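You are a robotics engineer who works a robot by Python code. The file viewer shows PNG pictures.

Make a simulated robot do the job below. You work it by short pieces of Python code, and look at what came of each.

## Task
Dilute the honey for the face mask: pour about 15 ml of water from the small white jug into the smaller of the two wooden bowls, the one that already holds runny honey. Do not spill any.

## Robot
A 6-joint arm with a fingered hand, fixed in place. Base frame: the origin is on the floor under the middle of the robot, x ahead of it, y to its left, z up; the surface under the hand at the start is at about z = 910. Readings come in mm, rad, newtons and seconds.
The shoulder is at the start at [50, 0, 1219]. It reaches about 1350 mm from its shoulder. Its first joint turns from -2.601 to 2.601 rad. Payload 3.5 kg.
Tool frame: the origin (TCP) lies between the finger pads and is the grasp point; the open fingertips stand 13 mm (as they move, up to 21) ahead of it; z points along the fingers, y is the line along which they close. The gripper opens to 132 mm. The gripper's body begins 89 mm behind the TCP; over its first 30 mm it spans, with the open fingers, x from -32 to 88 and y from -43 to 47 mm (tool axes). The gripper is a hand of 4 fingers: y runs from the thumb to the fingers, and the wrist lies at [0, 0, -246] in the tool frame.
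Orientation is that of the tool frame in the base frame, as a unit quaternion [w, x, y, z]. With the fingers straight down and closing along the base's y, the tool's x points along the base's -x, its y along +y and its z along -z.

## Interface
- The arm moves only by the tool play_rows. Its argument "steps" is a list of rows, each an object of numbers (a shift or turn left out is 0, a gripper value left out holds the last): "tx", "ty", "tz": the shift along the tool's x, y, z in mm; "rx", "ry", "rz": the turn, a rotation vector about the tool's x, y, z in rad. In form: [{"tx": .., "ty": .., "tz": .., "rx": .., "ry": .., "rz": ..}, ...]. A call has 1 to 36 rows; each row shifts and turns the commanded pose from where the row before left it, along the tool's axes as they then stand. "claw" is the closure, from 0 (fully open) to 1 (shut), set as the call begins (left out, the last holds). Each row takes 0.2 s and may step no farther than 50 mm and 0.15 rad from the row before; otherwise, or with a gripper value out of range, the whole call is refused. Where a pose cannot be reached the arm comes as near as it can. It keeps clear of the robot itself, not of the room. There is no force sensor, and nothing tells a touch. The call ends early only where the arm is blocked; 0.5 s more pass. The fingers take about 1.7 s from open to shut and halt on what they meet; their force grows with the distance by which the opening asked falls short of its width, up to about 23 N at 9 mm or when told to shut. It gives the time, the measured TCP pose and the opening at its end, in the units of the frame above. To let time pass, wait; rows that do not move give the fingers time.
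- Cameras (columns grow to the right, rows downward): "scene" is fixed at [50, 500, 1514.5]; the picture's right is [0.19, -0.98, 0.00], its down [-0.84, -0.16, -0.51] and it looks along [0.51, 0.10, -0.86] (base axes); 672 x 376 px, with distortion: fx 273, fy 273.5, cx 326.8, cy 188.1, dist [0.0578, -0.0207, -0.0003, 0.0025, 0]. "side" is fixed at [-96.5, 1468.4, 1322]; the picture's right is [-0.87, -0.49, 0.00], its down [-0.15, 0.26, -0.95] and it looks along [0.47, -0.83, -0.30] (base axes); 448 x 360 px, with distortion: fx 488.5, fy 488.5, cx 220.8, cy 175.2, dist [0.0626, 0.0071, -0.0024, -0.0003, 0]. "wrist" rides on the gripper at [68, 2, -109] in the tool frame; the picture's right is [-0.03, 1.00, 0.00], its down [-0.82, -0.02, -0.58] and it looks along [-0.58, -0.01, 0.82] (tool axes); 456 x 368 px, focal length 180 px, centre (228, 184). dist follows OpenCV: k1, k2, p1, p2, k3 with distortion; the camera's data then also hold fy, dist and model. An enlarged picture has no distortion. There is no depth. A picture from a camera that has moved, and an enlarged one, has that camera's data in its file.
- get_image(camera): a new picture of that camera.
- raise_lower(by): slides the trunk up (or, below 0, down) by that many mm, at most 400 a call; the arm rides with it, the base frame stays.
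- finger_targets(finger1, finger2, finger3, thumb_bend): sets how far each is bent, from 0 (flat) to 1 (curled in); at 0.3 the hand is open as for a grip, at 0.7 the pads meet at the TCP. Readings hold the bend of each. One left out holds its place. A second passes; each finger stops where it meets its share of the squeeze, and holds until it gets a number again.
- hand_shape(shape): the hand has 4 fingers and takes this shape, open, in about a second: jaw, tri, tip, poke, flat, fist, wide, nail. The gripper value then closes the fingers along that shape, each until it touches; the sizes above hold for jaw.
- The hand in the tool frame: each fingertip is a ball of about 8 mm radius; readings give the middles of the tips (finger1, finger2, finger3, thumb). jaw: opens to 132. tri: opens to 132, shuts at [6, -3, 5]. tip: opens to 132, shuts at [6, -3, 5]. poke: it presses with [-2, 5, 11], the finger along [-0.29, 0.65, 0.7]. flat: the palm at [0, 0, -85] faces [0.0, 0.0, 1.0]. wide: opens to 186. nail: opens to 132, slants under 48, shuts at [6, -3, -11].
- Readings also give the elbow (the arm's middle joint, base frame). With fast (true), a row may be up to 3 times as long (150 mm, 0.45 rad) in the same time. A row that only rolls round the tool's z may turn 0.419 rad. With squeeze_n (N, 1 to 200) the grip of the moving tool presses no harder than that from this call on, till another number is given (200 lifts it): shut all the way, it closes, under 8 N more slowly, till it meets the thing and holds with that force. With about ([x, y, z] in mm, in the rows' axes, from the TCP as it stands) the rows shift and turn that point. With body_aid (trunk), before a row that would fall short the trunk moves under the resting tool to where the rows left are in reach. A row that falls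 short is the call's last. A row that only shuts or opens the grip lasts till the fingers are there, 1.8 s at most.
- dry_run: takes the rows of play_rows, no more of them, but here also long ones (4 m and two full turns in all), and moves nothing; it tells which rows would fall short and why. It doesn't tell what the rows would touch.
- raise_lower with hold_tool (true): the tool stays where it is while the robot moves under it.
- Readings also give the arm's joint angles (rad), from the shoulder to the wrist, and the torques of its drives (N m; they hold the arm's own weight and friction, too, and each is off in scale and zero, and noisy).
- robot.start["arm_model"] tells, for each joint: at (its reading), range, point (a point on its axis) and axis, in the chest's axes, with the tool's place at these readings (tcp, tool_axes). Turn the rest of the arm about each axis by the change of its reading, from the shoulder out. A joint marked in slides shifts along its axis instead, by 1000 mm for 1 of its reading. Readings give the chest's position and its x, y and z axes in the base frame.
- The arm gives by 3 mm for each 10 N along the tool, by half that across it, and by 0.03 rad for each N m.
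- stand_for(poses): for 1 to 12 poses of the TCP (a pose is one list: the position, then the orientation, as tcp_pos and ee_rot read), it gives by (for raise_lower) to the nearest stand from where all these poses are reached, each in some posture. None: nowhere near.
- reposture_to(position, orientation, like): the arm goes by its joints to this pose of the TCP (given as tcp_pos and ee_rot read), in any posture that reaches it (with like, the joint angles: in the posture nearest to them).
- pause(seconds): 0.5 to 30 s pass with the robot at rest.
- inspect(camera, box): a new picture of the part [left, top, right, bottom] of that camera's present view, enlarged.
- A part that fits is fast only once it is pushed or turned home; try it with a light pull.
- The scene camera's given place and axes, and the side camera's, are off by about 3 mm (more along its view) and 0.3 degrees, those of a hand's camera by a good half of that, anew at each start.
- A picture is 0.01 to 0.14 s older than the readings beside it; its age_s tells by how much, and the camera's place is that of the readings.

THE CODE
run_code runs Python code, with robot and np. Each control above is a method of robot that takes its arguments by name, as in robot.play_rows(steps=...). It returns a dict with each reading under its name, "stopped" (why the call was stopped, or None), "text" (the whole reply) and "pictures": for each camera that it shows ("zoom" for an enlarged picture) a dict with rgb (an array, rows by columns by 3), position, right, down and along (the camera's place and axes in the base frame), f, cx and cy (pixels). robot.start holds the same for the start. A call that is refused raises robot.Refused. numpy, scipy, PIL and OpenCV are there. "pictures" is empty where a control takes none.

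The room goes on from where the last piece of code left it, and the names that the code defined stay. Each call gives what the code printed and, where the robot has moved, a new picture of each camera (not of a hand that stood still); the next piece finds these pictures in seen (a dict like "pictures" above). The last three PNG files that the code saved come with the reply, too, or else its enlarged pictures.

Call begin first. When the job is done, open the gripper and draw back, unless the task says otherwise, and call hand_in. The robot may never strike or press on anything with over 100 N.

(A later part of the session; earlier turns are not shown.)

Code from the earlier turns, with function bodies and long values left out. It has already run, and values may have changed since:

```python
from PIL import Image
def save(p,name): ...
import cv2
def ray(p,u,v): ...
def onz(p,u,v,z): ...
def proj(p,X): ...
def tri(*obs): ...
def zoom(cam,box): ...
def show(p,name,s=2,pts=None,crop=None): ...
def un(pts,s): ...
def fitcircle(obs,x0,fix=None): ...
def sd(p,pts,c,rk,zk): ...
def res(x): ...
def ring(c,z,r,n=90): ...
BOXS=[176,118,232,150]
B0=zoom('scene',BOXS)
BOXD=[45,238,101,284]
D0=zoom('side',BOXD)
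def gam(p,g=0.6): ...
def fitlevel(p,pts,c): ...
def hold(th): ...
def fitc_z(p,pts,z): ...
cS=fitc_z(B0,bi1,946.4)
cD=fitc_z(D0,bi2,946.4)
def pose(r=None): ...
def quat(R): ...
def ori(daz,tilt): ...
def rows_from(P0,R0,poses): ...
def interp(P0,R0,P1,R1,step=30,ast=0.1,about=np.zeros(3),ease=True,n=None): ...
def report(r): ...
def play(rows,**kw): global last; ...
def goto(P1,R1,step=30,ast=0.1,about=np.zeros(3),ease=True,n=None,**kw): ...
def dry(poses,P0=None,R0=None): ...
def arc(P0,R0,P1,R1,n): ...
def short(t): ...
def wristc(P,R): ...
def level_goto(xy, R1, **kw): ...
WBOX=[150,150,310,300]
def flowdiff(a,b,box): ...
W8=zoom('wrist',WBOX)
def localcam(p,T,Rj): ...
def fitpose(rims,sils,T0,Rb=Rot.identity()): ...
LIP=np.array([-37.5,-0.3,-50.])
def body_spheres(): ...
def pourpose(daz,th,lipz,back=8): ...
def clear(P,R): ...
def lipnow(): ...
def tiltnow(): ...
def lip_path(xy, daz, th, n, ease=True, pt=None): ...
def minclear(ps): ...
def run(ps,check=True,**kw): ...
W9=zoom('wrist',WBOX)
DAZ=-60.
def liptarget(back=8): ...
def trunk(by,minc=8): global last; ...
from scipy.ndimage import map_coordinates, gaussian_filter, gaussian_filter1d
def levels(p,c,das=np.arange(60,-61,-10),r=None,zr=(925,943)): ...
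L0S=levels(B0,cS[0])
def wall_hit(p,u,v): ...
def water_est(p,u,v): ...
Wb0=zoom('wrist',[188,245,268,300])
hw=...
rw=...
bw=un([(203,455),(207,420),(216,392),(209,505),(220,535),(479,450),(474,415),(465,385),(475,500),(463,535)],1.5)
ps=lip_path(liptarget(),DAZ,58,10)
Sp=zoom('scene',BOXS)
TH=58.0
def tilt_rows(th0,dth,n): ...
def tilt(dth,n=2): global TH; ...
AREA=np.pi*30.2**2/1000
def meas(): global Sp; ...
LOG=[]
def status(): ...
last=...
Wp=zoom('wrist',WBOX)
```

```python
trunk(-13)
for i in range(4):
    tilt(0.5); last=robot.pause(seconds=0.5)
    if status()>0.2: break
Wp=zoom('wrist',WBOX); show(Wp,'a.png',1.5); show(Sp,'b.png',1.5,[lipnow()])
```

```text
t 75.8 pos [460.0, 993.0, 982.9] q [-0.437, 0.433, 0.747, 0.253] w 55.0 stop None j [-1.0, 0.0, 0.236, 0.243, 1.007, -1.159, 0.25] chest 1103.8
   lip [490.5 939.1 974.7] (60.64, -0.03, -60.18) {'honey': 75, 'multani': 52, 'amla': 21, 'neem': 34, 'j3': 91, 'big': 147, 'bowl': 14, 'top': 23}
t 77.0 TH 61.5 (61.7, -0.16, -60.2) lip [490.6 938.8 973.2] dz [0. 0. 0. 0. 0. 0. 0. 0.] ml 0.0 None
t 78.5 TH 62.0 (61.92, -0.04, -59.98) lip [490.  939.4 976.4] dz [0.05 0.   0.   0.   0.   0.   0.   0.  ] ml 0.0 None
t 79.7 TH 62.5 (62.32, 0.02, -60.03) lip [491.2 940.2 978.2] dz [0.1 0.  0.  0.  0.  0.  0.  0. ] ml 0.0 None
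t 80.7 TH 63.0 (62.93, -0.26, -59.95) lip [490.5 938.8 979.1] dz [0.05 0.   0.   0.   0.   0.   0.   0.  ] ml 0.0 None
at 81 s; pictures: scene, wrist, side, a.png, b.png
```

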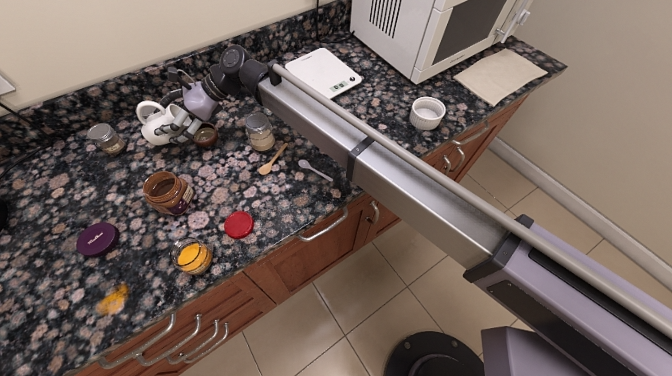

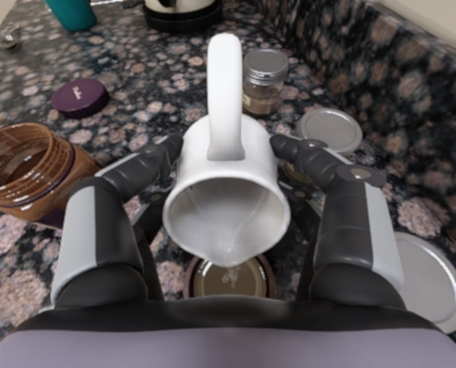

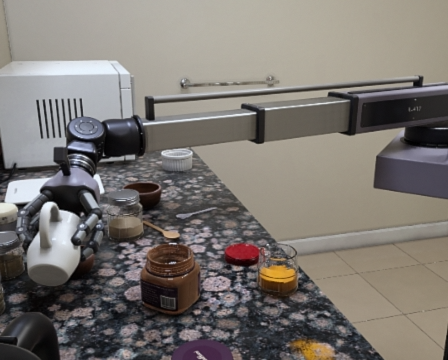

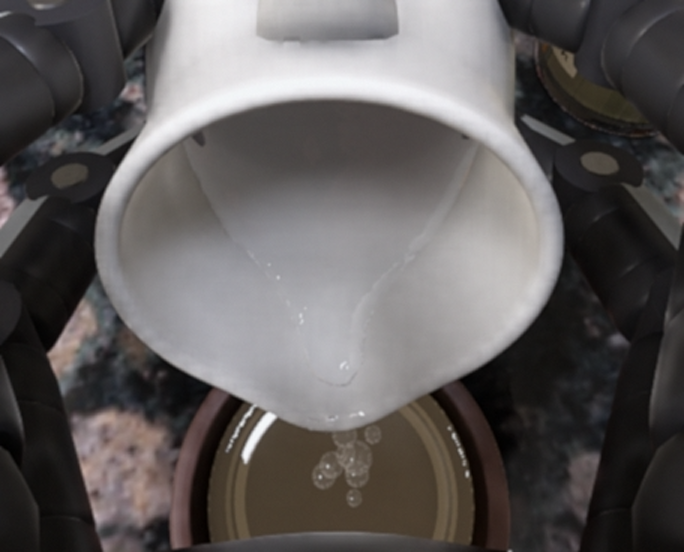

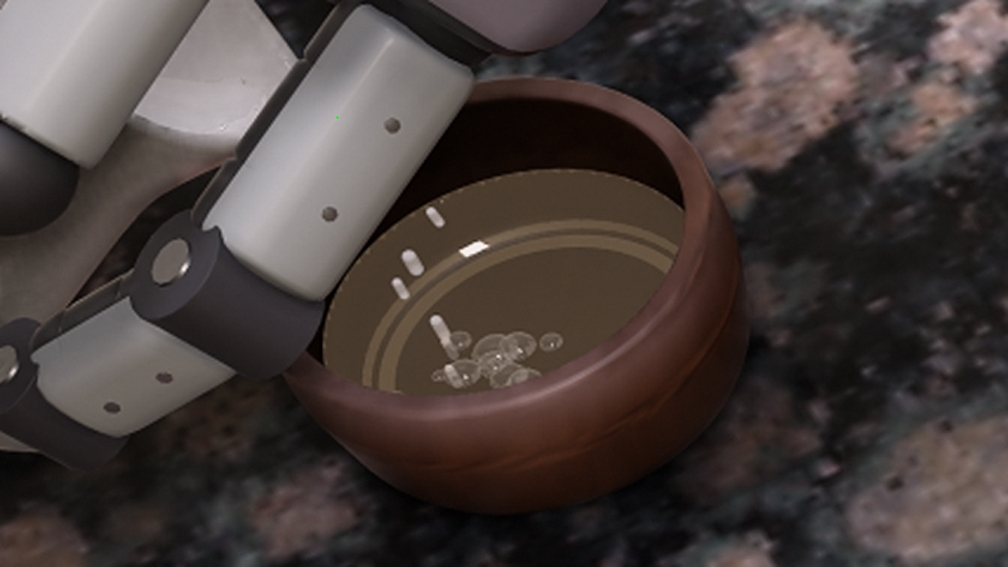

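```python
last=robot.pause(seconds=0.5); dz=status()
for i in range(2):
    last=robot.pause(seconds=1.0); dz=status()
    if dz*AREA>9: break
for i in range(2):
    if dz*AREA>5: break
    tilt(0.5); dz=status(); last=robot.pause(seconds=1.0); dz=status()
Wp=zoom('wrist',WBOX); show(Wp,'a.png',1.5); show(Sp,'b.png',1.5,[lipnow()])
```

```text
t 81.9 TH 63.0 (62.9, -0.31, -60.03) lip [490.5 938.8 979. ] dz [0.05 0.   0.   0.   0.   0.   0.   0.  ] ml 0.0 None
t 82.9 TH 63.0 (62.9, -0.31, -60.03) lip [490.5 938.8 979. ] dz [0.05 0.   0.   0.   0.   0.   0.   0.  ] ml 0.0 None
t 83.9 TH 63.0 (62.9, -0.31, -60.03) lip [490.5 938.8 979. ] dz [0.05 0.   0.   0.   0.   0.   0.   0.  ] ml 0.0 None
t 84.3 TH 63.5 (63.27, -0.0, -60.17) lip [489.2 938.7 980.1] dz [0.05 4.3  0.   0.   0.   0.   0.   0.  ] ml 0.0 None
t 85.5 TH 63.5 (63.22, -0.09, -60.12) lip [489.3 938.8 980.2] dz [ 0.7  -0.2   3.15 -3.4  -3.75 -3.45 -2.2  -1.65] ml -8.0 None
t 86.5 TH 64.0 (63.83, -0.37, -60.03) lip [490.8 937.7 981.3] dz [ 0.55 -3.45 -2.9  -2.5  -2.15 -3.4   1.7  -0.75] ml -7.7 None
t 87.6 TH 64.0 (63.87, -0.29, -60.08) lip [490.7 937.7 981.4] dz [ 5.6   3.7   3.5   3.1  -2.05 -2.55 -2.65  0.65] ml 1.5 None
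at 88 s; pictures: scene, wrist, side, a.png, b.png
```

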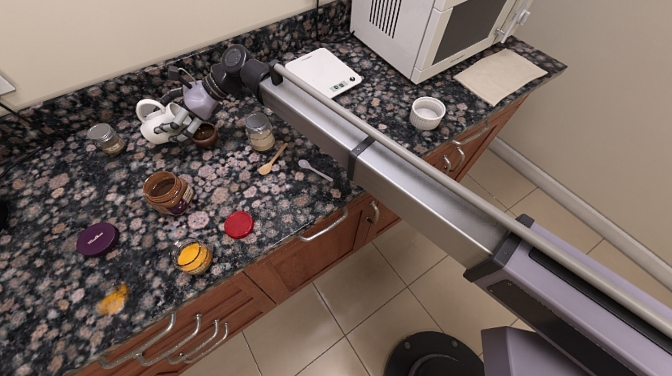

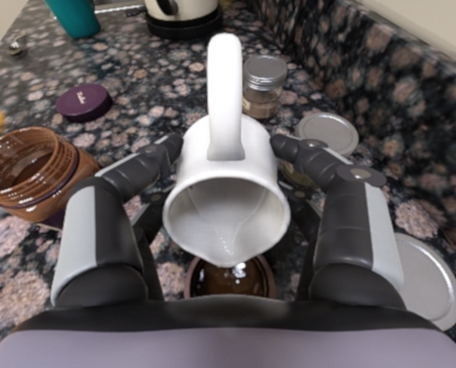

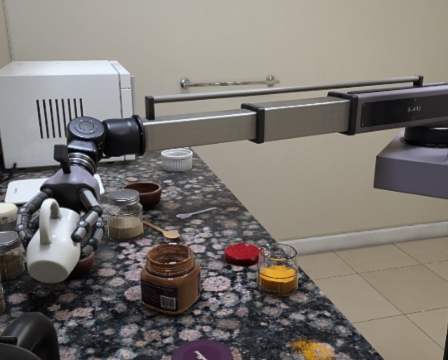

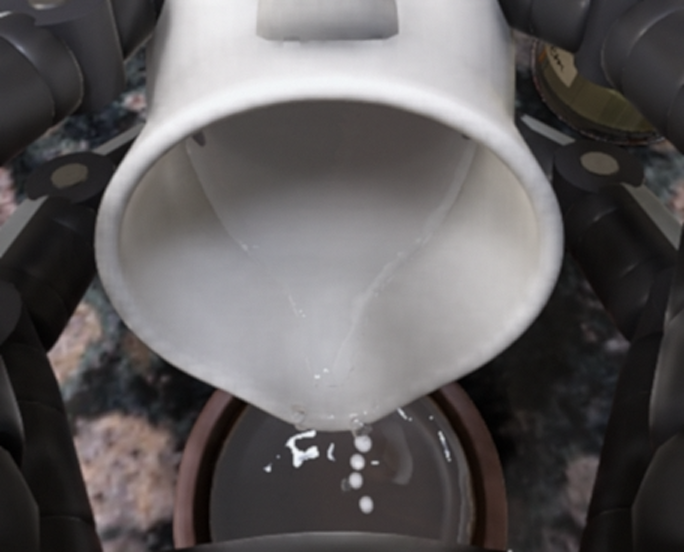

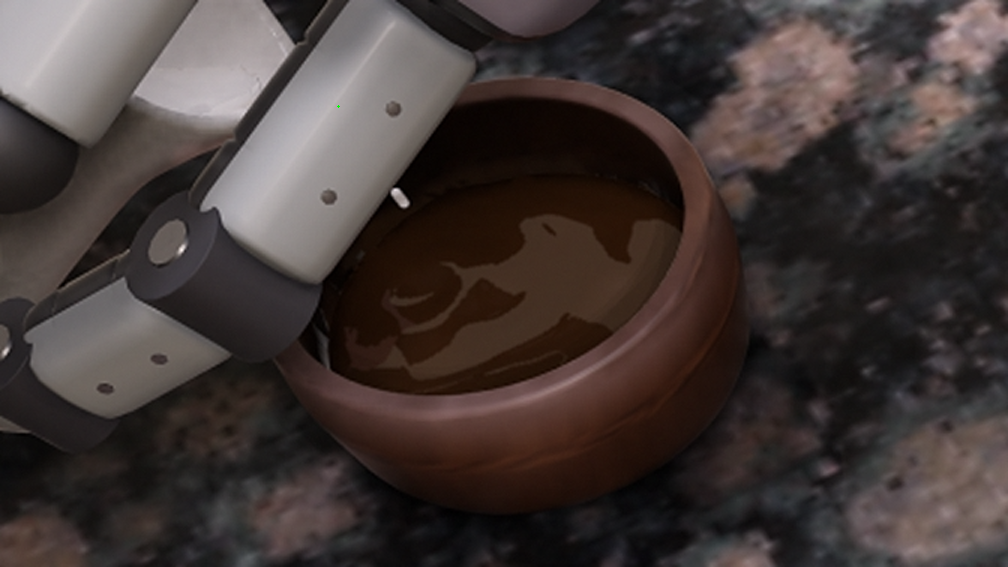

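```python
tilt(-2.0,3); last=robot.pause(seconds=2.0); status()
def enh(p,gain=3.0,g=0.7):
    q=dict(p); q['rgb']=(255*np.clip(gain*p['rgb']/255.,0,1)**g).astype(np.uint8); return q
def farring(c,z,r,cam,span=75,n=31):
    a0=np.arctan2(c[1]-cam[1],c[0]-cam[0]); a=a0+np.radians(np.linspace(-span,span,n)); return np.stack([c[0]+r*np.cos(a),c[1]+r*np.sin(a),z+0*a],1)
S1=Sp
show(enh(Sp),'b.png',2)
show(enh(Sp),'c.png',2,[farring(cS[0],930.6+k,30.72,Sp['position']) for k in (0,2,4,6)])
Wb1=zoom('wrist',[180,245,280,302]); show(enh(Wb1,2),'a.png',2)
```

```text
t 93.1 TH 62.0 (62.23, -0.34, -59.93) lip [491.3 939.3 975.7] dz [-4.25  3.65  2.3  -0.6   3.45  3.8   2.95  3.95] ml 9.2 None
at 93 s; pictures: scene, wrist, side, b.png, c.png, a.png
```

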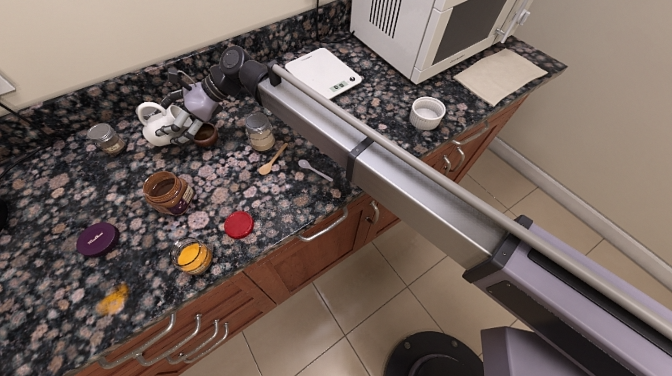

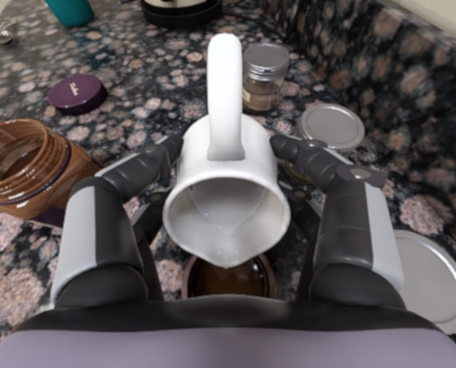

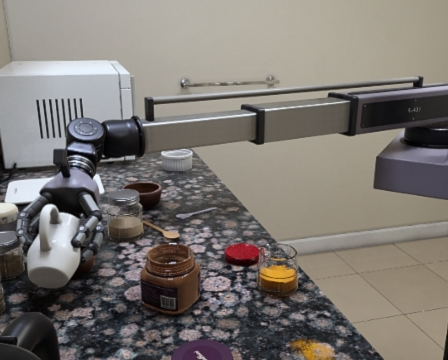

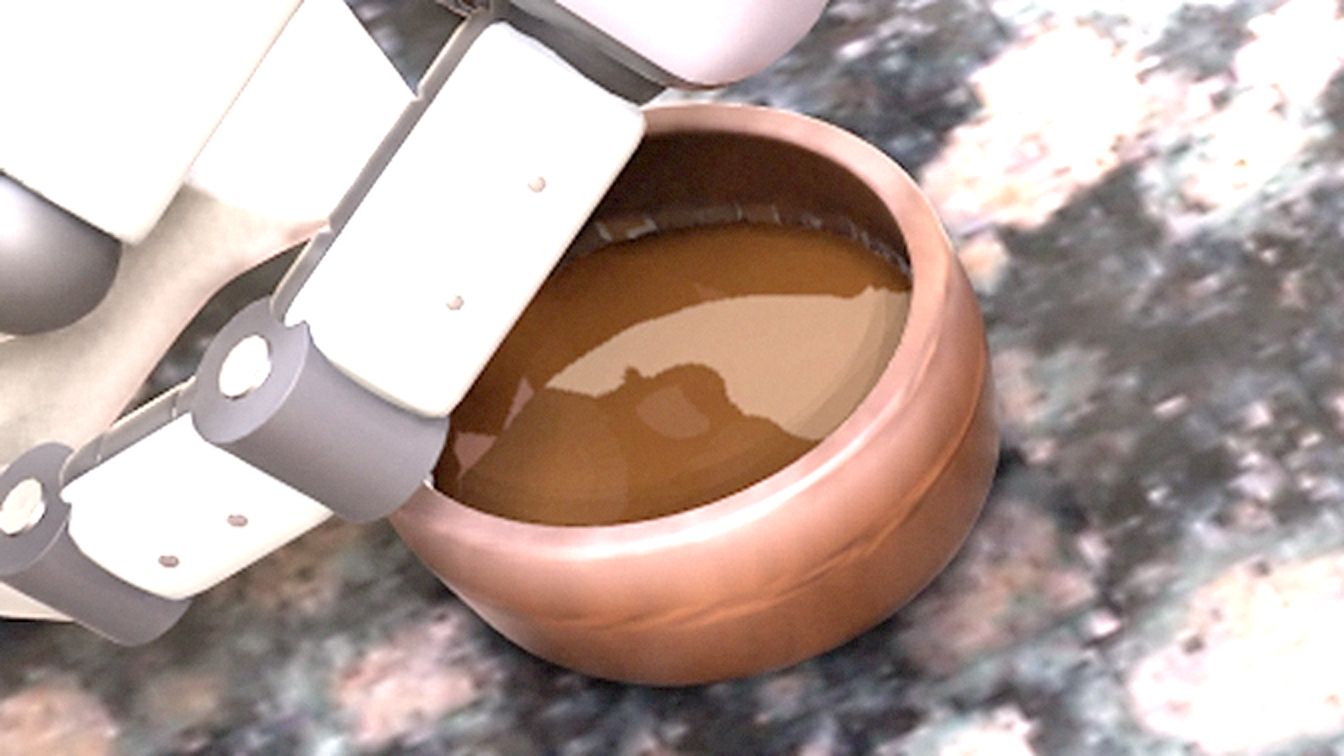

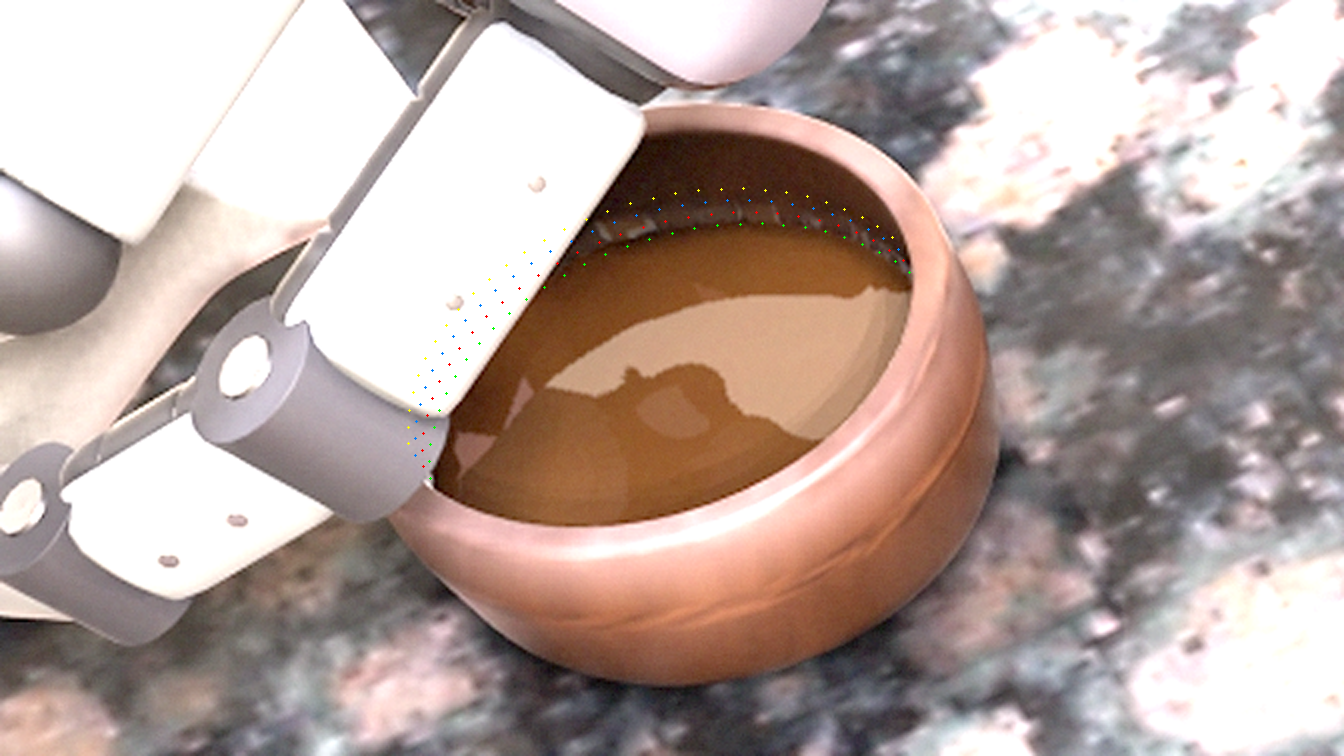

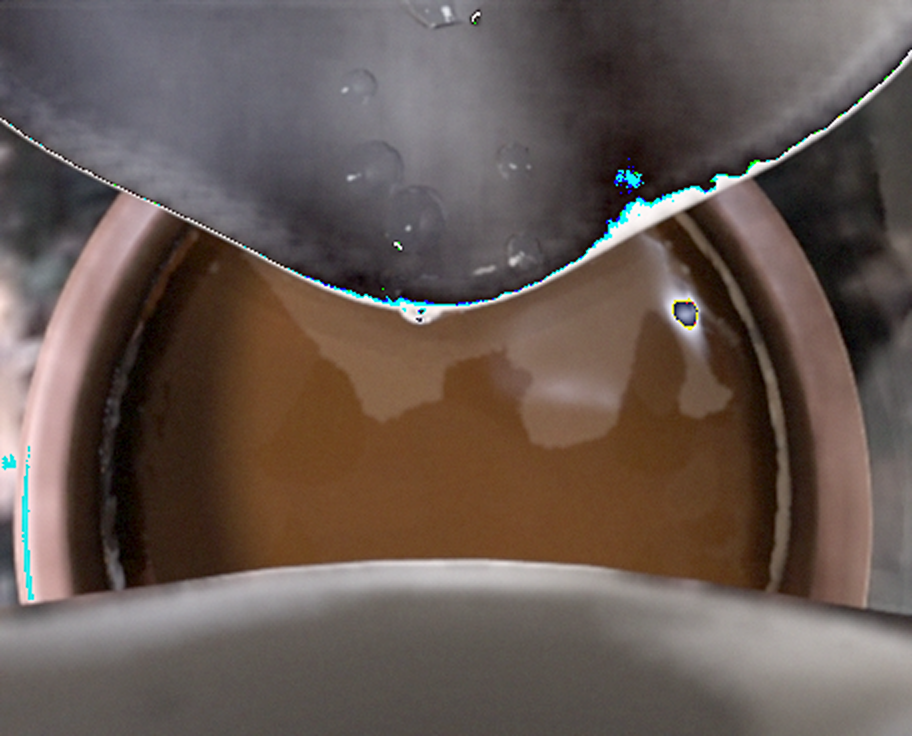

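```python
def stretch(p,lo,hi):
    q=dict(p); q['rgb']=(255*np.clip((p['rgb'].astype(float)-lo)/(hi-lo),0,1)).astype(np.uint8); return q
def enh(p,gain=3.0,g=0.7):
    q=dict(p); q['rgb']=(255*np.clip(gain*p['rgb'].astype(float)/255.,0,1)**g).astype(np.uint8); return q
W62=zoom('wrist',WBOX); t62=tiltnow(); show(W62,'a.png',1.5)
trunk(14)
tilt(-4,6); last=robot.pause(seconds=2); print(tiltnow(),lipnow())
W58=zoom('wrist',WBOX); show(W58,'b.png',1.5)
trunk(14)
tilt(-4,6); last=robot.pause(seconds=2); print(tiltnow(),lipnow())
W54=zoom('wrist',WBOX); show(W54,'c.png',1.5)
```

```text
t 94.0 pos [459.8, 991.6, 998.6] q [-0.446, 0.43, 0.742, 0.255] w 55.0 stop None j [-0.997, 0.0, 0.236, 0.241, 1.031, -1.159, 0.241] chest 1115.2
   lip [490.4 937.9 989.1] (61.85, -0.29, -60.01) {'honey': 78, 'multani': 51, 'amla': 19, 'neem': 34, 'j3': 90, 'big': 145, 'bowl': 17, 'top': 27}
(57.89, 0.04, -59.95) [490.63321776 938.83883348 979.41672752]
t 98.6 pos [460.3, 991.3, 998.6] q [-0.419, 0.437, 0.758, 0.242] w 55.0 stop None j [-1.005, 0.0, 0.237, 0.243, 0.955, -1.166, 0.272] chest 1129.2
   lip [491.2 937.2 993.4] (57.89, 0.04, -59.95) {'honey': 77, 'multani': 66, 'amla': 21, 'neem': 33, 'j3': 91, 'big': 162, 'bowl': 16, 'top': 24}
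(53.82, -0.04, -60.01) [489.9772094  938.32116282 983.05144652]
at 102 s; pictures: scene, wrist, side, a.png, b.png, c.png
```

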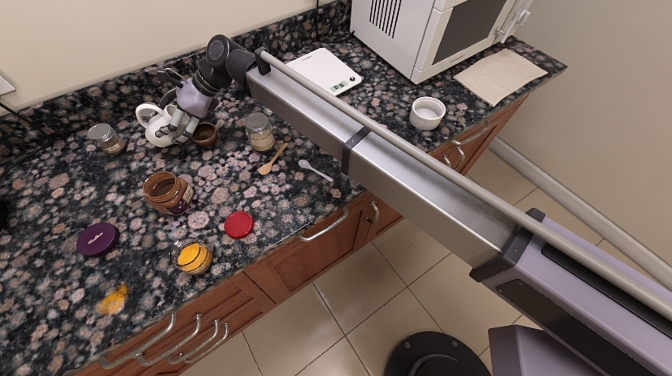

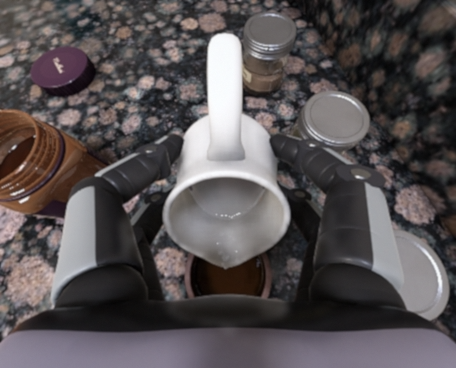

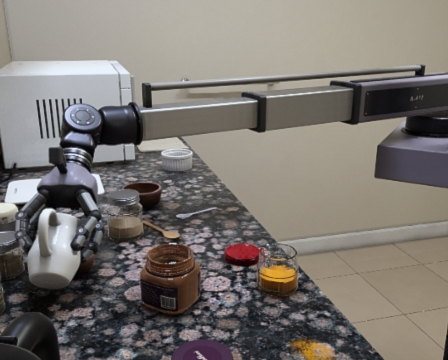

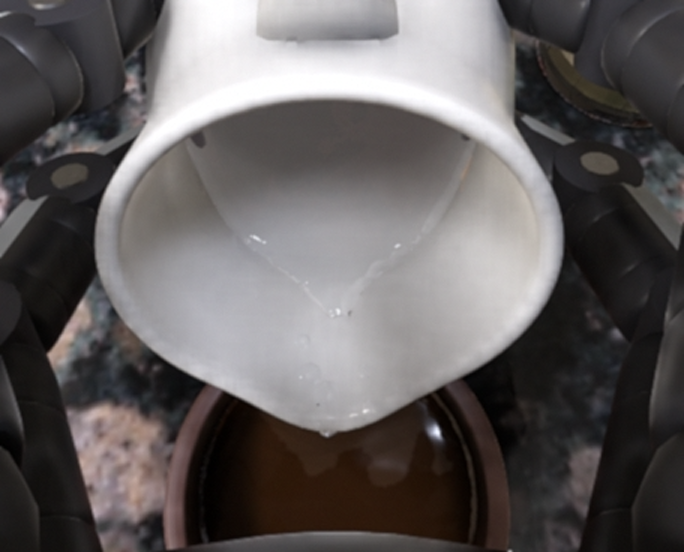

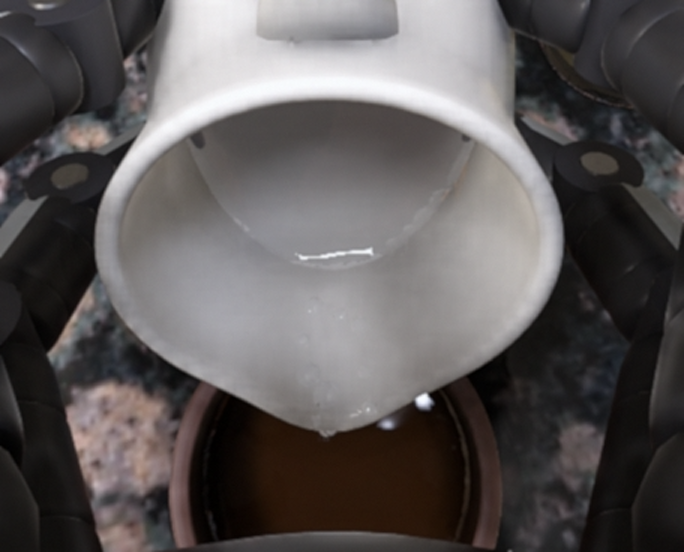

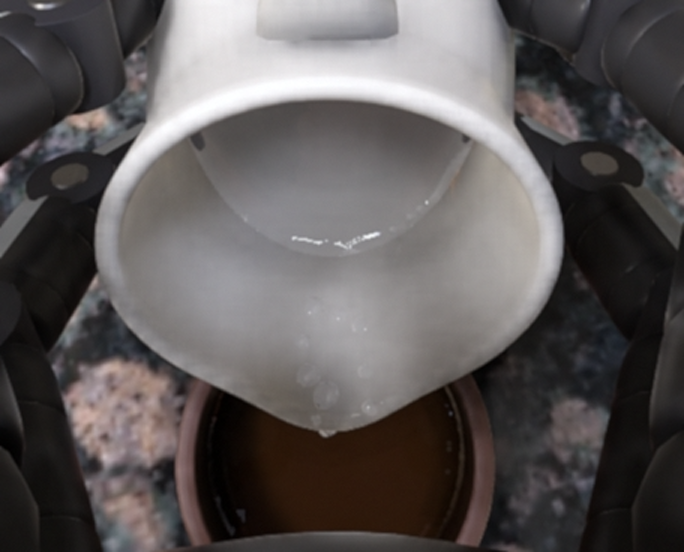

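```python
trunk(60)
ps=lip_path(liptarget(),DAZ,46,10); print(minclear(ps)); run(ps); last=robot.pause(seconds=2)
W46=zoom('wrist',WBOX)
trunk(float(1300-last['chest position'][2]))
ps=lip_path(liptarget(),DAZ,30,14); print(minclear(ps)); run(ps); last=robot.pause(seconds=3)
W30=zoom('wrist',WBOX)
S2=zoom('scene',BOXS); D2=zoom('side',BOXD)
show(enh(S2,2.5),'b.png',2); show(enh(D2,2.5),'c.png',2.5)
Image.fromarray(np.hstack([W9['rgb'],W30['rgb'],W46['rgb']])).resize((2052,552),Image.BICUBIC).save('a.png')
```

```text
t 103.6 pos [459.1, 992.9, 1043.5] q [-0.392, 0.446, 0.772, 0.226] w 55.0 stop None j [-1.016, 0.0, 0.241, 0.246, 0.878, -1.18, 0.307] chest 1188.8
   lip [ 490.1  938.6 1042.8] (53.82, -0.04, -60.01) {'honey': 76, 'multani': 78, 'amla': 22, 'neem': 32, 'j3': 92, 'big': 178, 'bowl': 15, 'top': 21}
{'honey': 83, 'multani': 117, 'amla': 47, 'neem': 39, 'j3': 96, 'big': 225, 'bowl': 39, 'top': 51}
t 106.1 pos [460.5, 992.5, 1018.8] q [-0.339, 0.461, 0.796, 0.196] w 55.0 stop None j [-1.035, 0.0, 0.244, 0.25, 0.735, -1.211, 0.372] chest 1189.1
   lip [ 491.1  938.6 1026.4] tilt,side,az (46.12, -0.03, -60.14)
t 110.0 pos [460.5, 991.5, 1129.0] q [-0.338, 0.461, 0.797, 0.195] w 55.0 stop None j [-1.033, 0.0, 0.244, 0.25, 0.735, -1.211, 0.372] chest 1300.9
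   lip [ 491.2  937.6 1136.8] (45.94, -0.05, -60.07) {'honey': 84, 'multani': 118, 'amla': 47, 'neem': 38, 'j3': 96, 'big': 236, 'bowl': 40, 'top': 52}
{'honey': 114, 'multani': 172, 'amla': 99, 'neem': 75, 'j3': 128, 'big': 328, 'bowl': 89, 'top': 117}
t 113.4 pos [460.8, 987.7, 1088.0] q [-0.228, 0.48, 0.837, 0.129] w 55.0 stop None j [-1.077, 0.0, 0.257, 0.264, 0.464, -1.306, 0.485] chest 1299.6
   lip [ 489.8  937.9 1112.2] tilt,side,az (30.38, -0.17, -59.62)
at 116 s; pictures: scene, wrist, side, b.png, c.png
```

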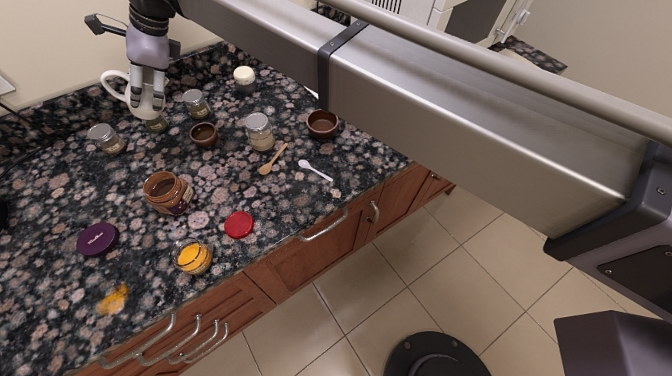

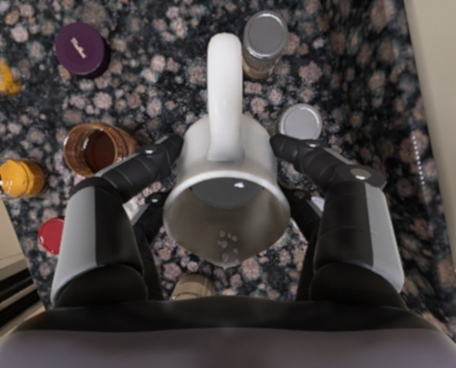

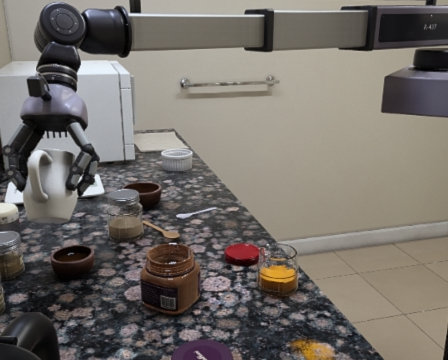

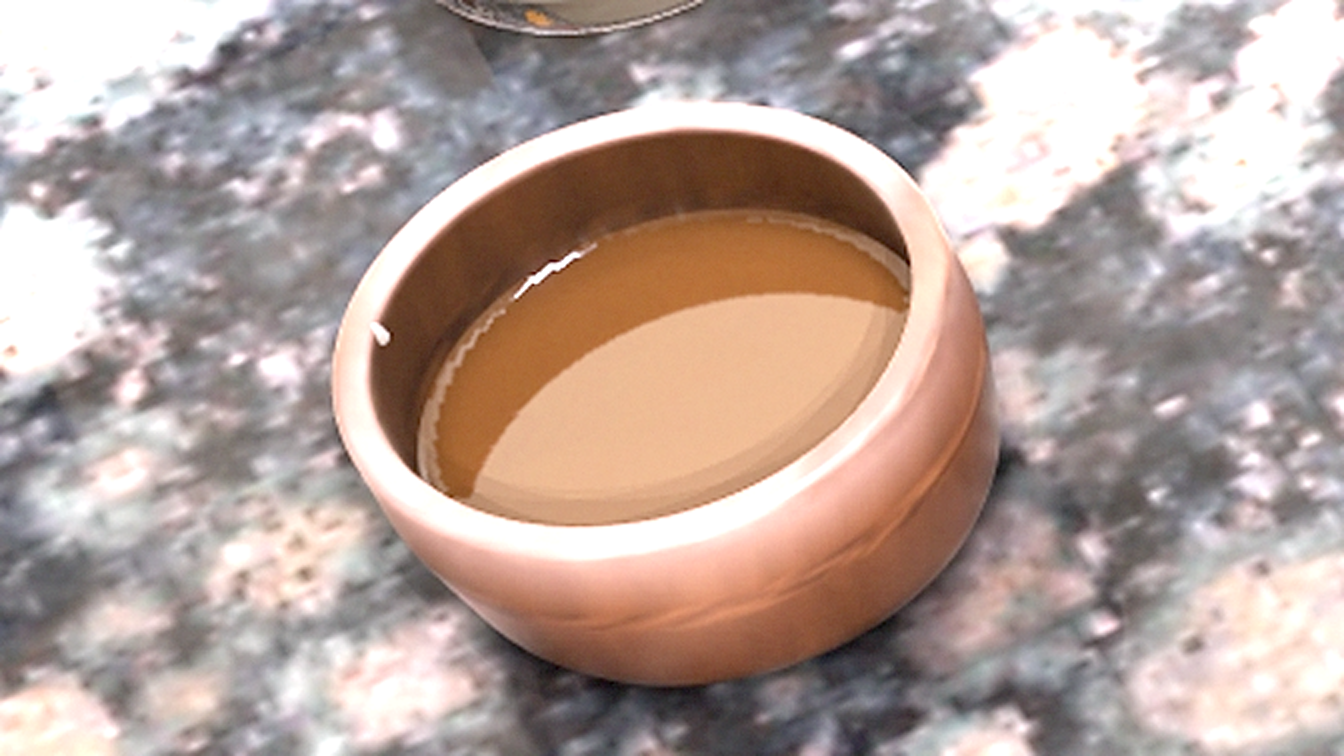

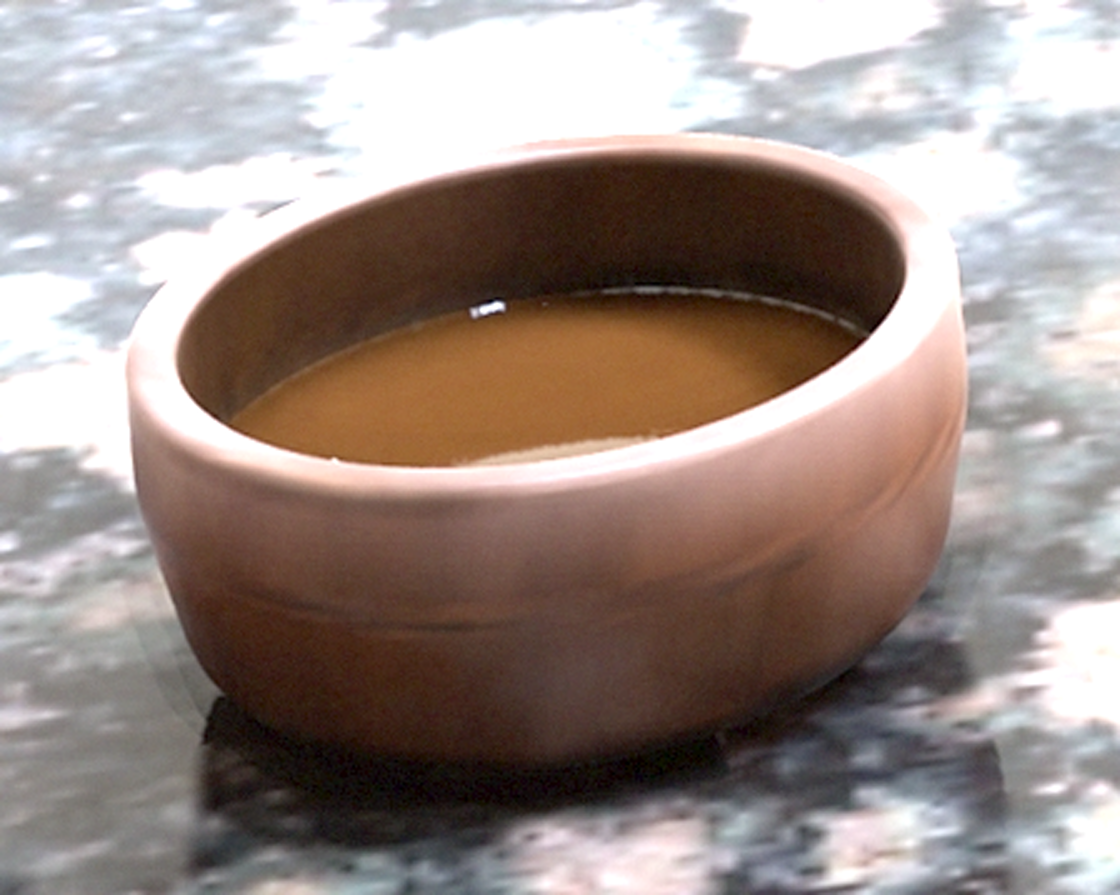

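```python
def strip(p,box=(150,40,300,190),s=4):
    return cv2.resize(np.ascontiguousarray(enh(p,1.3,0.8)['rgb'][box[1]:box[3],box[0]:box[2]]),None,fx=s,fy=s,interpolation=cv2.INTER_CUBIC)
Image.fromarray(np.hstack([strip(W9),strip(W30)])).save('a.png')
for n,p in (('W9',W9),('W30',W30),('W46',W46),('W8',W8)):
    a=p['rgb'][:,212:232].astype(float).mean(1); br=gaussian_filter1d(a[:,2]-a[:,0],1); d=np.gradient(br); i=100+np.argmin(d[100:200]); g_=np.gradient(gaussian_filter1d(a.sum(1),1)); 
    print(n,'water edge',i,d[i-2:i+3].round(2),'rim',55+np.argmin(g_[55:85]))
def unwrap(p,c,r=None,span=70,zr=(926,941),sz=0.05):
    r=c[2] if r is None else r
    cam=np.array(p['position']); a0=np.arctan2(c[1]-cam[1],c[0]-cam[0]); A,Zz=np.meshgrid(a0+np.radians(np.arange(span,-span,-0.25)),np.arange(zr[1],zr[0],-sz))
    X=np.stack([c[0]+r*np.cos(A.ravel()),c[1]+r*np.sin(A.ravel()),Zz.ravel()],1); uv=proj(p,X).astype(np.float32)
    im=cv2.remap(np.ascontiguousarray(enh(p,3.0,0.7)['rgb']),uv[:,0].reshape(A.shape),uv[:,1].reshape(A.shape),cv2.INTER_CUBIC)
    for k in range(0,10):
        y=int(round((zr[1]-930.7-k)/sz)); 
        for x in (0,im.shape[1]//2-6,im.shape[1]-12): cv2.line(im,(x,y),(x+(12 if k%5==0 else 6),y),(0,255,0),1)
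    return im
Image.fromarray(np.vstack([np.hstack([unwrap(B0,cS[0]),unwrap(S2,cS[0])]),np.hstack([unwrap(D0,cD[0]),unwrap(D2,cD[0])])])).save('b.png')
```

```text
W9 water edge 146 [-1.71 -3.   -3.54 -3.1  -2.08] rim 68
W30 water edge 142 [-1.58 -2.35 -2.75 -2.57 -1.99] rim 66
W46 water edge 159 [-0.46 -0.66 -0.76 -0.72 -0.57] rim 65
W8 water edge 118 [-1.29 -2.82 -3.76 -3.48 -2.24] rim 58
at 116 s; pictures: a.png, b.png
```

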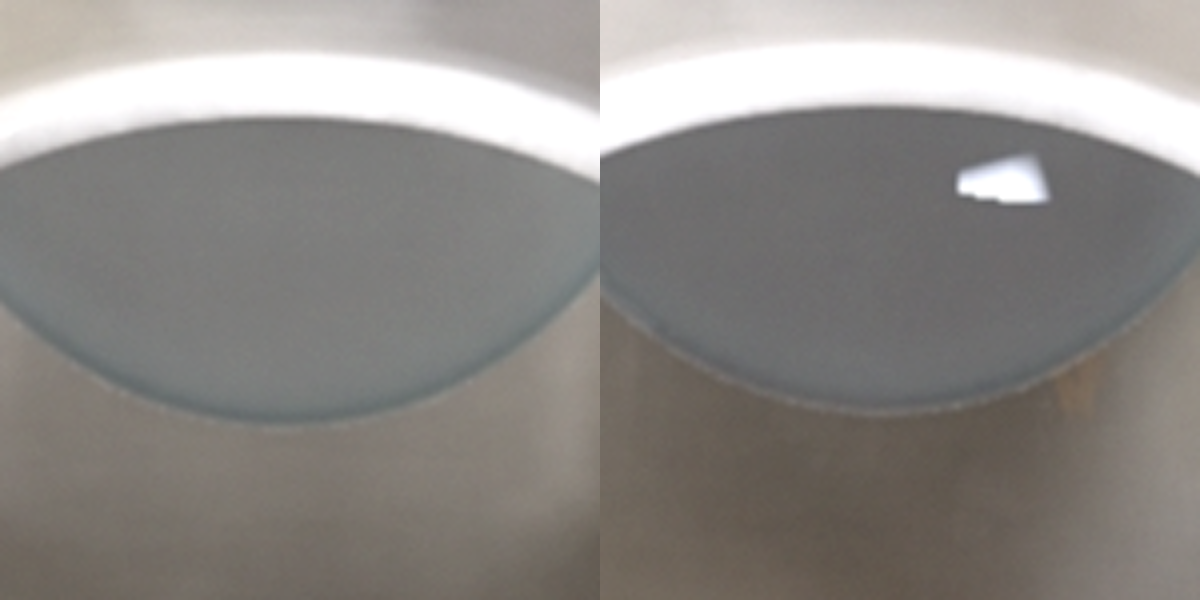

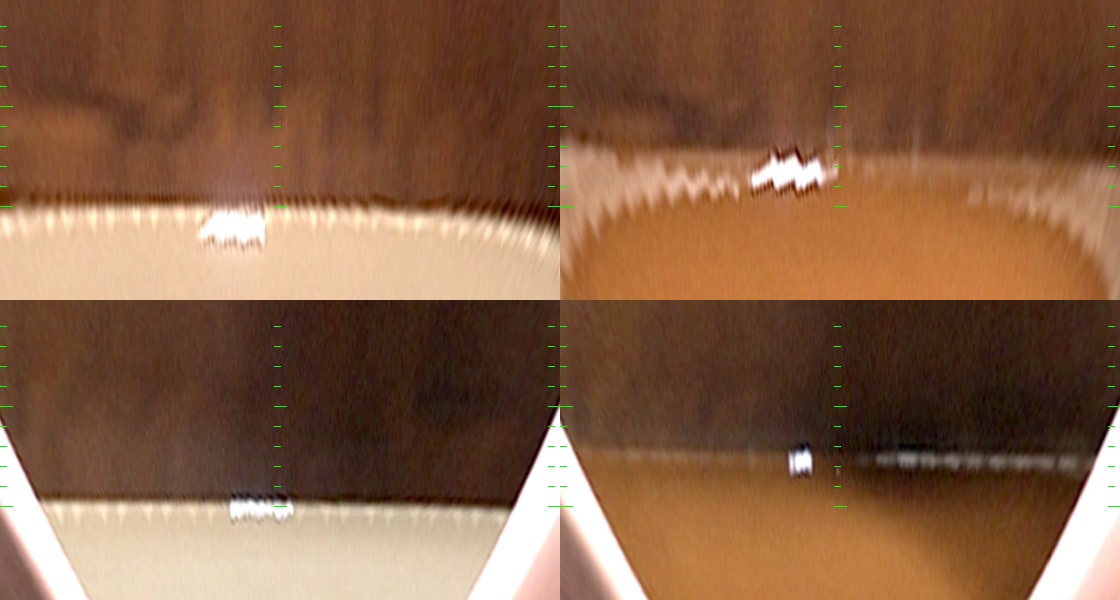

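```python
trunk(-50)
ps=lip_path(liptarget(),DAZ,46,16); print(minclear(ps)); run(ps)
trunk(-78)
ps=lip_path(liptarget(),DAZ,54,12); run(ps)
trunk(float(986-lipnow()[2]))
ps=lip_path(liptarget(),DAZ,58,10); run(ps)
trunk(float(978-lipnow()[2]))
TH=58.0
tilt(3,8); last=robot.pause(seconds=1); print(tiltnow(),lipnow())
trunk(float(971-lipnow()[2]))
tilt(1,3); last=robot.pause(seconds=2); print(TH,tiltnow(),lipnow())
Wp=zoom('wrist',WBOX); show(Wp,'a.png',1.5)
```

```text
t 117.6 pos [461.0, 987.5, 1038.9] q [-0.227, 0.48, 0.838, 0.128] w 55.0 stop None j [-1.077, 0.0, 0.258, 0.264, 0.461, -1.307, 0.487] chest 1251.1
   lip [ 490.   937.8 1063.2] (30.2, -0.19, -59.56) {'honey': 92, 'multani': 148, 'amla': 63, 'neem': 48, 'j3': 109, 'big': 307, 'bowl': 47, 'top': 68}
{'honey': 93, 'multani': 149, 'amla': 64, 'neem': 48, 'j3': 109, 'big': 287, 'bowl': 48, 'top': 69}
t 121.2 pos [460.2, 992.7, 1078.6] q [-0.336, 0.459, 0.798, 0.197] w 55.0 stop None j [-1.035, 0.0, 0.244, 0.25, 0.73, -1.206, 0.37] chest 1249.4
   lip [ 490.9  938.9 1086.5] tilt,side,az (45.86, 0.34, -59.96)
t 122.7 pos [458.2, 992.0, 1000.0] q [-0.336, 0.459, 0.798, 0.197] w 55.0 stop None j [-1.035, 0.0, 0.244, 0.25, 0.731, -1.206, 0.37] chest 1173.0
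   lip [ 488.9  938.2 1007.9] (45.86, 0.34, -59.96) {'honey': 80, 'multani': 106, 'amla': 35, 'neem': 36, 'j3': 94, 'big': 223, 'bowl': 25, 'top': 34}
t 125.3 pos [461.0, 991.4, 1026.7] q [-0.393, 0.447, 0.771, 0.227] w 55.0 stop None j [-1.014, 0.0, 0.239, 0.246, 0.88, -1.18, 0.305] chest 1172.9
   lip [ 491.8  937.  1025.8] tilt,side,az (53.97, -0.07, -60.17)
t 126.4 pos [461.6, 992.1, 988.5] q [-0.392, 0.446, 0.772, 0.226] w 55.0 stop None j [-1.014, 0.0, 0.241, 0.246, 0.878, -1.18, 0.307] chest 1134.6
   lip [492.6 937.8 987.8] (53.82, -0.04, -60.01) {'honey': 78, 'multani': 79, 'amla': 22, 'neem': 34, 'j3': 93, 'big': 178, 'bowl': 16, 'top': 24}
t 128.8 pos [459.4, 992.0, 1003.1] q [-0.423, 0.439, 0.755, 0.241] w 55.0 stop None j [-1.005, 0.0, 0.237, 0.243, 0.962, -1.168, 0.274] chest 1133.2
   lip [490.1 937.9 997.5] tilt,side,az (58.27, -0.43, -60.11)
t 129.8 pos [459.9, 990.8, 984.4] q [-0.423, 0.439, 0.755, 0.241] w 55.0 stop None j [-1.005, 0.0, 0.237, 0.243, 0.963, -1.168, 0.274] chest 1112.5
   lip [490.6 936.7 978.8] (58.27, -0.43, -60.11) {'honey': 76, 'multani': 63, 'amla': 21, 'neem': 33, 'j3': 91, 'big': 159, 'bowl': 15, 'top': 23}
(61.11, -0.23, -60.08) [489.08293867 938.18809296 985.7222974 ]
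t 133.6 pos [458.7, 990.9, 980.1] q [-0.44, 0.432, 0.746, 0.252] w 55.0 stop None j [-1.0, 0.0, 0.236, 0.241, 1.011, -1.159, 0.251] chest 1100.5
   lip [489.4 937.1 971.6] (60.93, -0.24, -60.01) {'honey': 75, 'multani': 49, 'amla': 21, 'neem': 33, 'j3': 91, 'big': 145, 'bowl': 13, 'top': 20}
62.0 (62.28, -0.25, -59.99) [490.26783243 937.69820299 973.46043375]
at 137 s; pictures: scene, wrist, side, a.png
```

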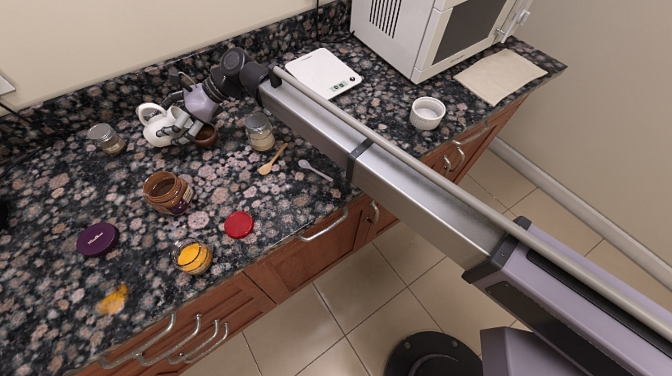

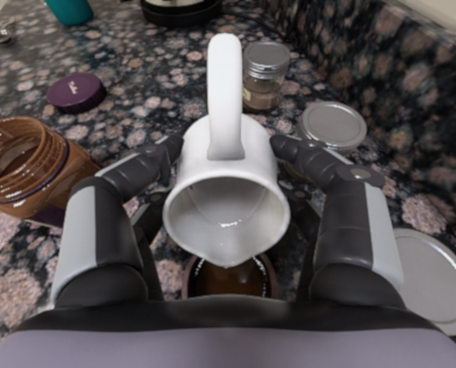

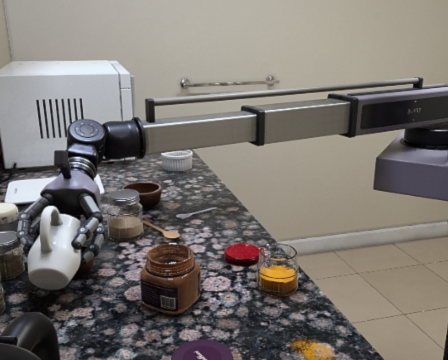

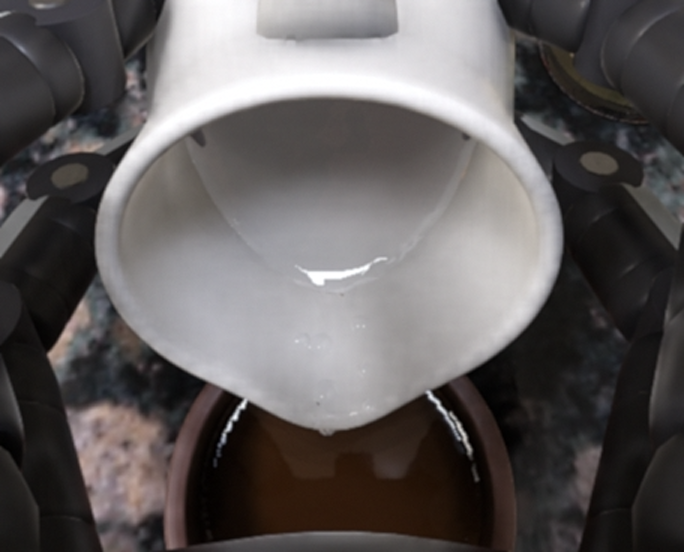

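```python
def snap():
    w=zoom('wrist',[178,200,278,300]); s=zoom('scene',BOXS); print('t',last['clock'],'TH',TH,tiltnow(),lipnow().round(1),last['stopped']); return w,s
def sheet(fr,name):
    cols=[np.vstack([cv2.resize(w['rgb'],(336,271)),cv2.resize(enh(s,2.0)['rgb'][20:340,130:530],(336,269)),cv2.resize(unwrap(s,cS[0]),(336,300))]) for w,s in fr]
    Image.fromarray(np.hstack(cols)).save(name)
fr=[]
tilt(1.0,3); last=robot.pause(seconds=1); fr.append(snap())
for i in range(3):
    tilt(0.5); last=robot.pause(seconds=1); fr.append(snap())
sheet(fr,'a.png')
```

```text
t 138.8 TH 63.0 (63.08, -0.01, -60.1) [489.4 937.4 975.1] None
t 140.5 TH 63.5 (63.71, -0.37, -60.14) [489.2 938.3 977.1] None
t 142.5 TH 64.0 (64.34, -0.19, -59.98) [489.8 939.2 979.3] None
t 144.1 TH 64.5 (64.84, -0.07, -60.13) [488.5 936.7 980.5] None
at 144 s; pictures: scene, wrist, side, a.png
```

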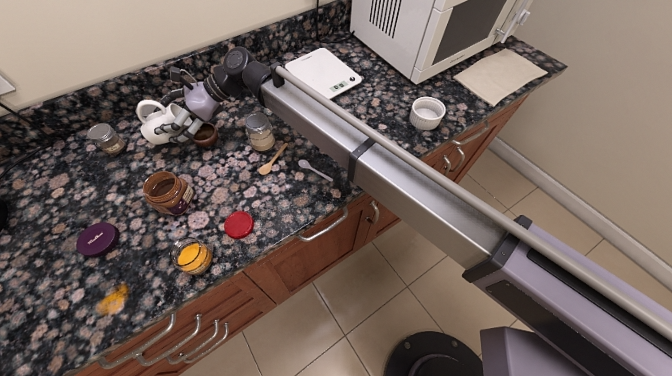

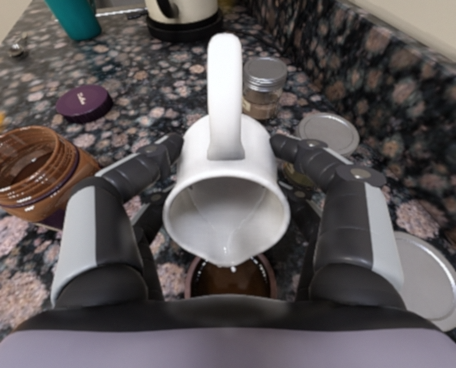

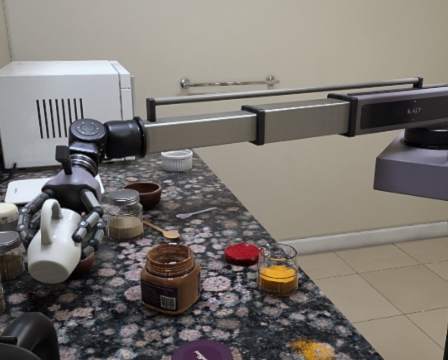

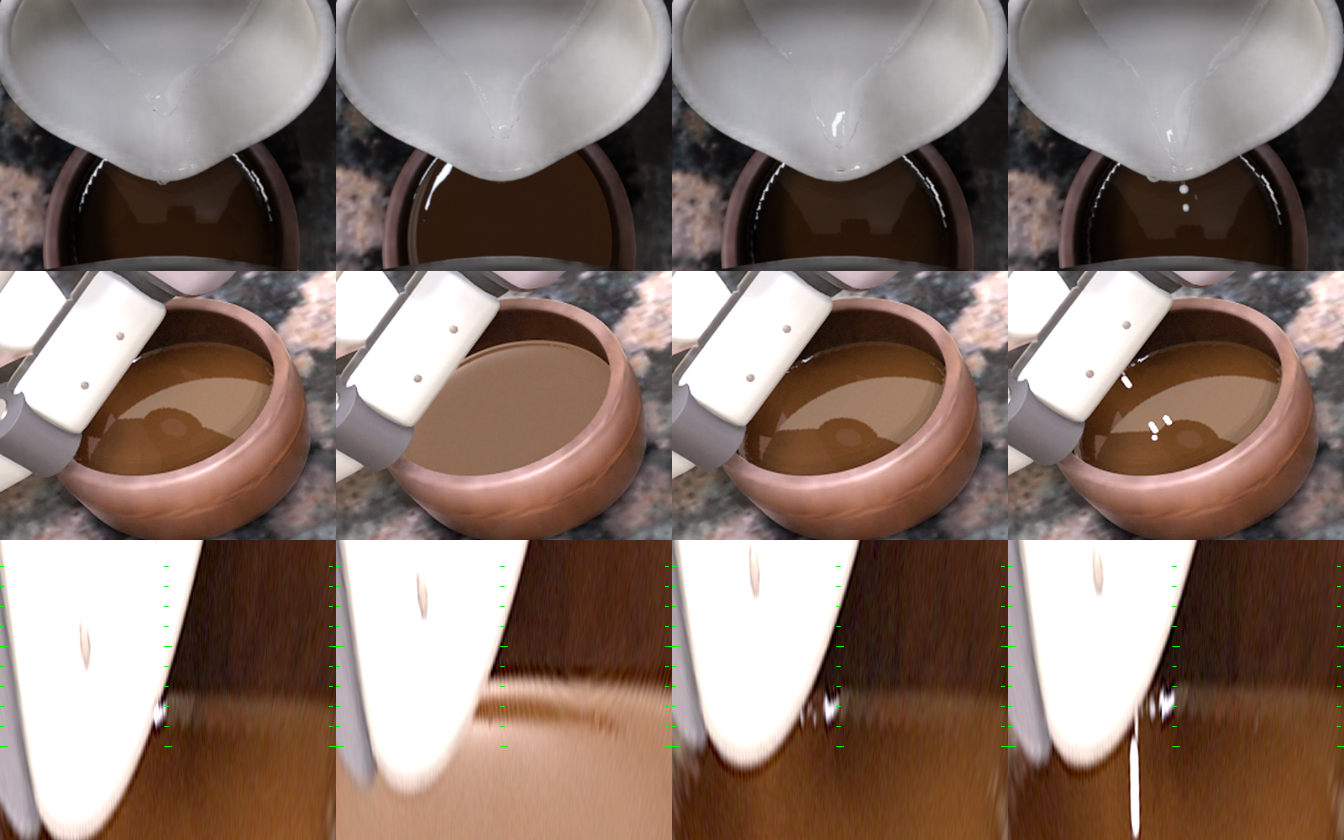

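```python
fr=[]
fr.append(snap())
tilt(0.5); last=robot.pause(seconds=1); fr.append(snap())
last=robot.pause(seconds=2); fr.append(snap())
tilt(-2.0,3); last=robot.pause(seconds=6); fr.append(snap())
sheet(fr,'a.png')
```

```text
t 144.1 TH 64.5 (64.84, -0.07, -60.13) [488.5 936.7 980.5] None
t 148.7 TH 65.0 (65.47, -0.32, -60.18) [489.5 938.2 980.6] None
t 151.0 TH 65.0 (65.47, -0.32, -60.18) [489.4 938.2 980.6] None
t 158.3 TH 63.0 (63.22, -0.09, -60.12) [489.7 937.9 976.2] None
at 158 s; pictures: scene, wrist, side, a.png
```

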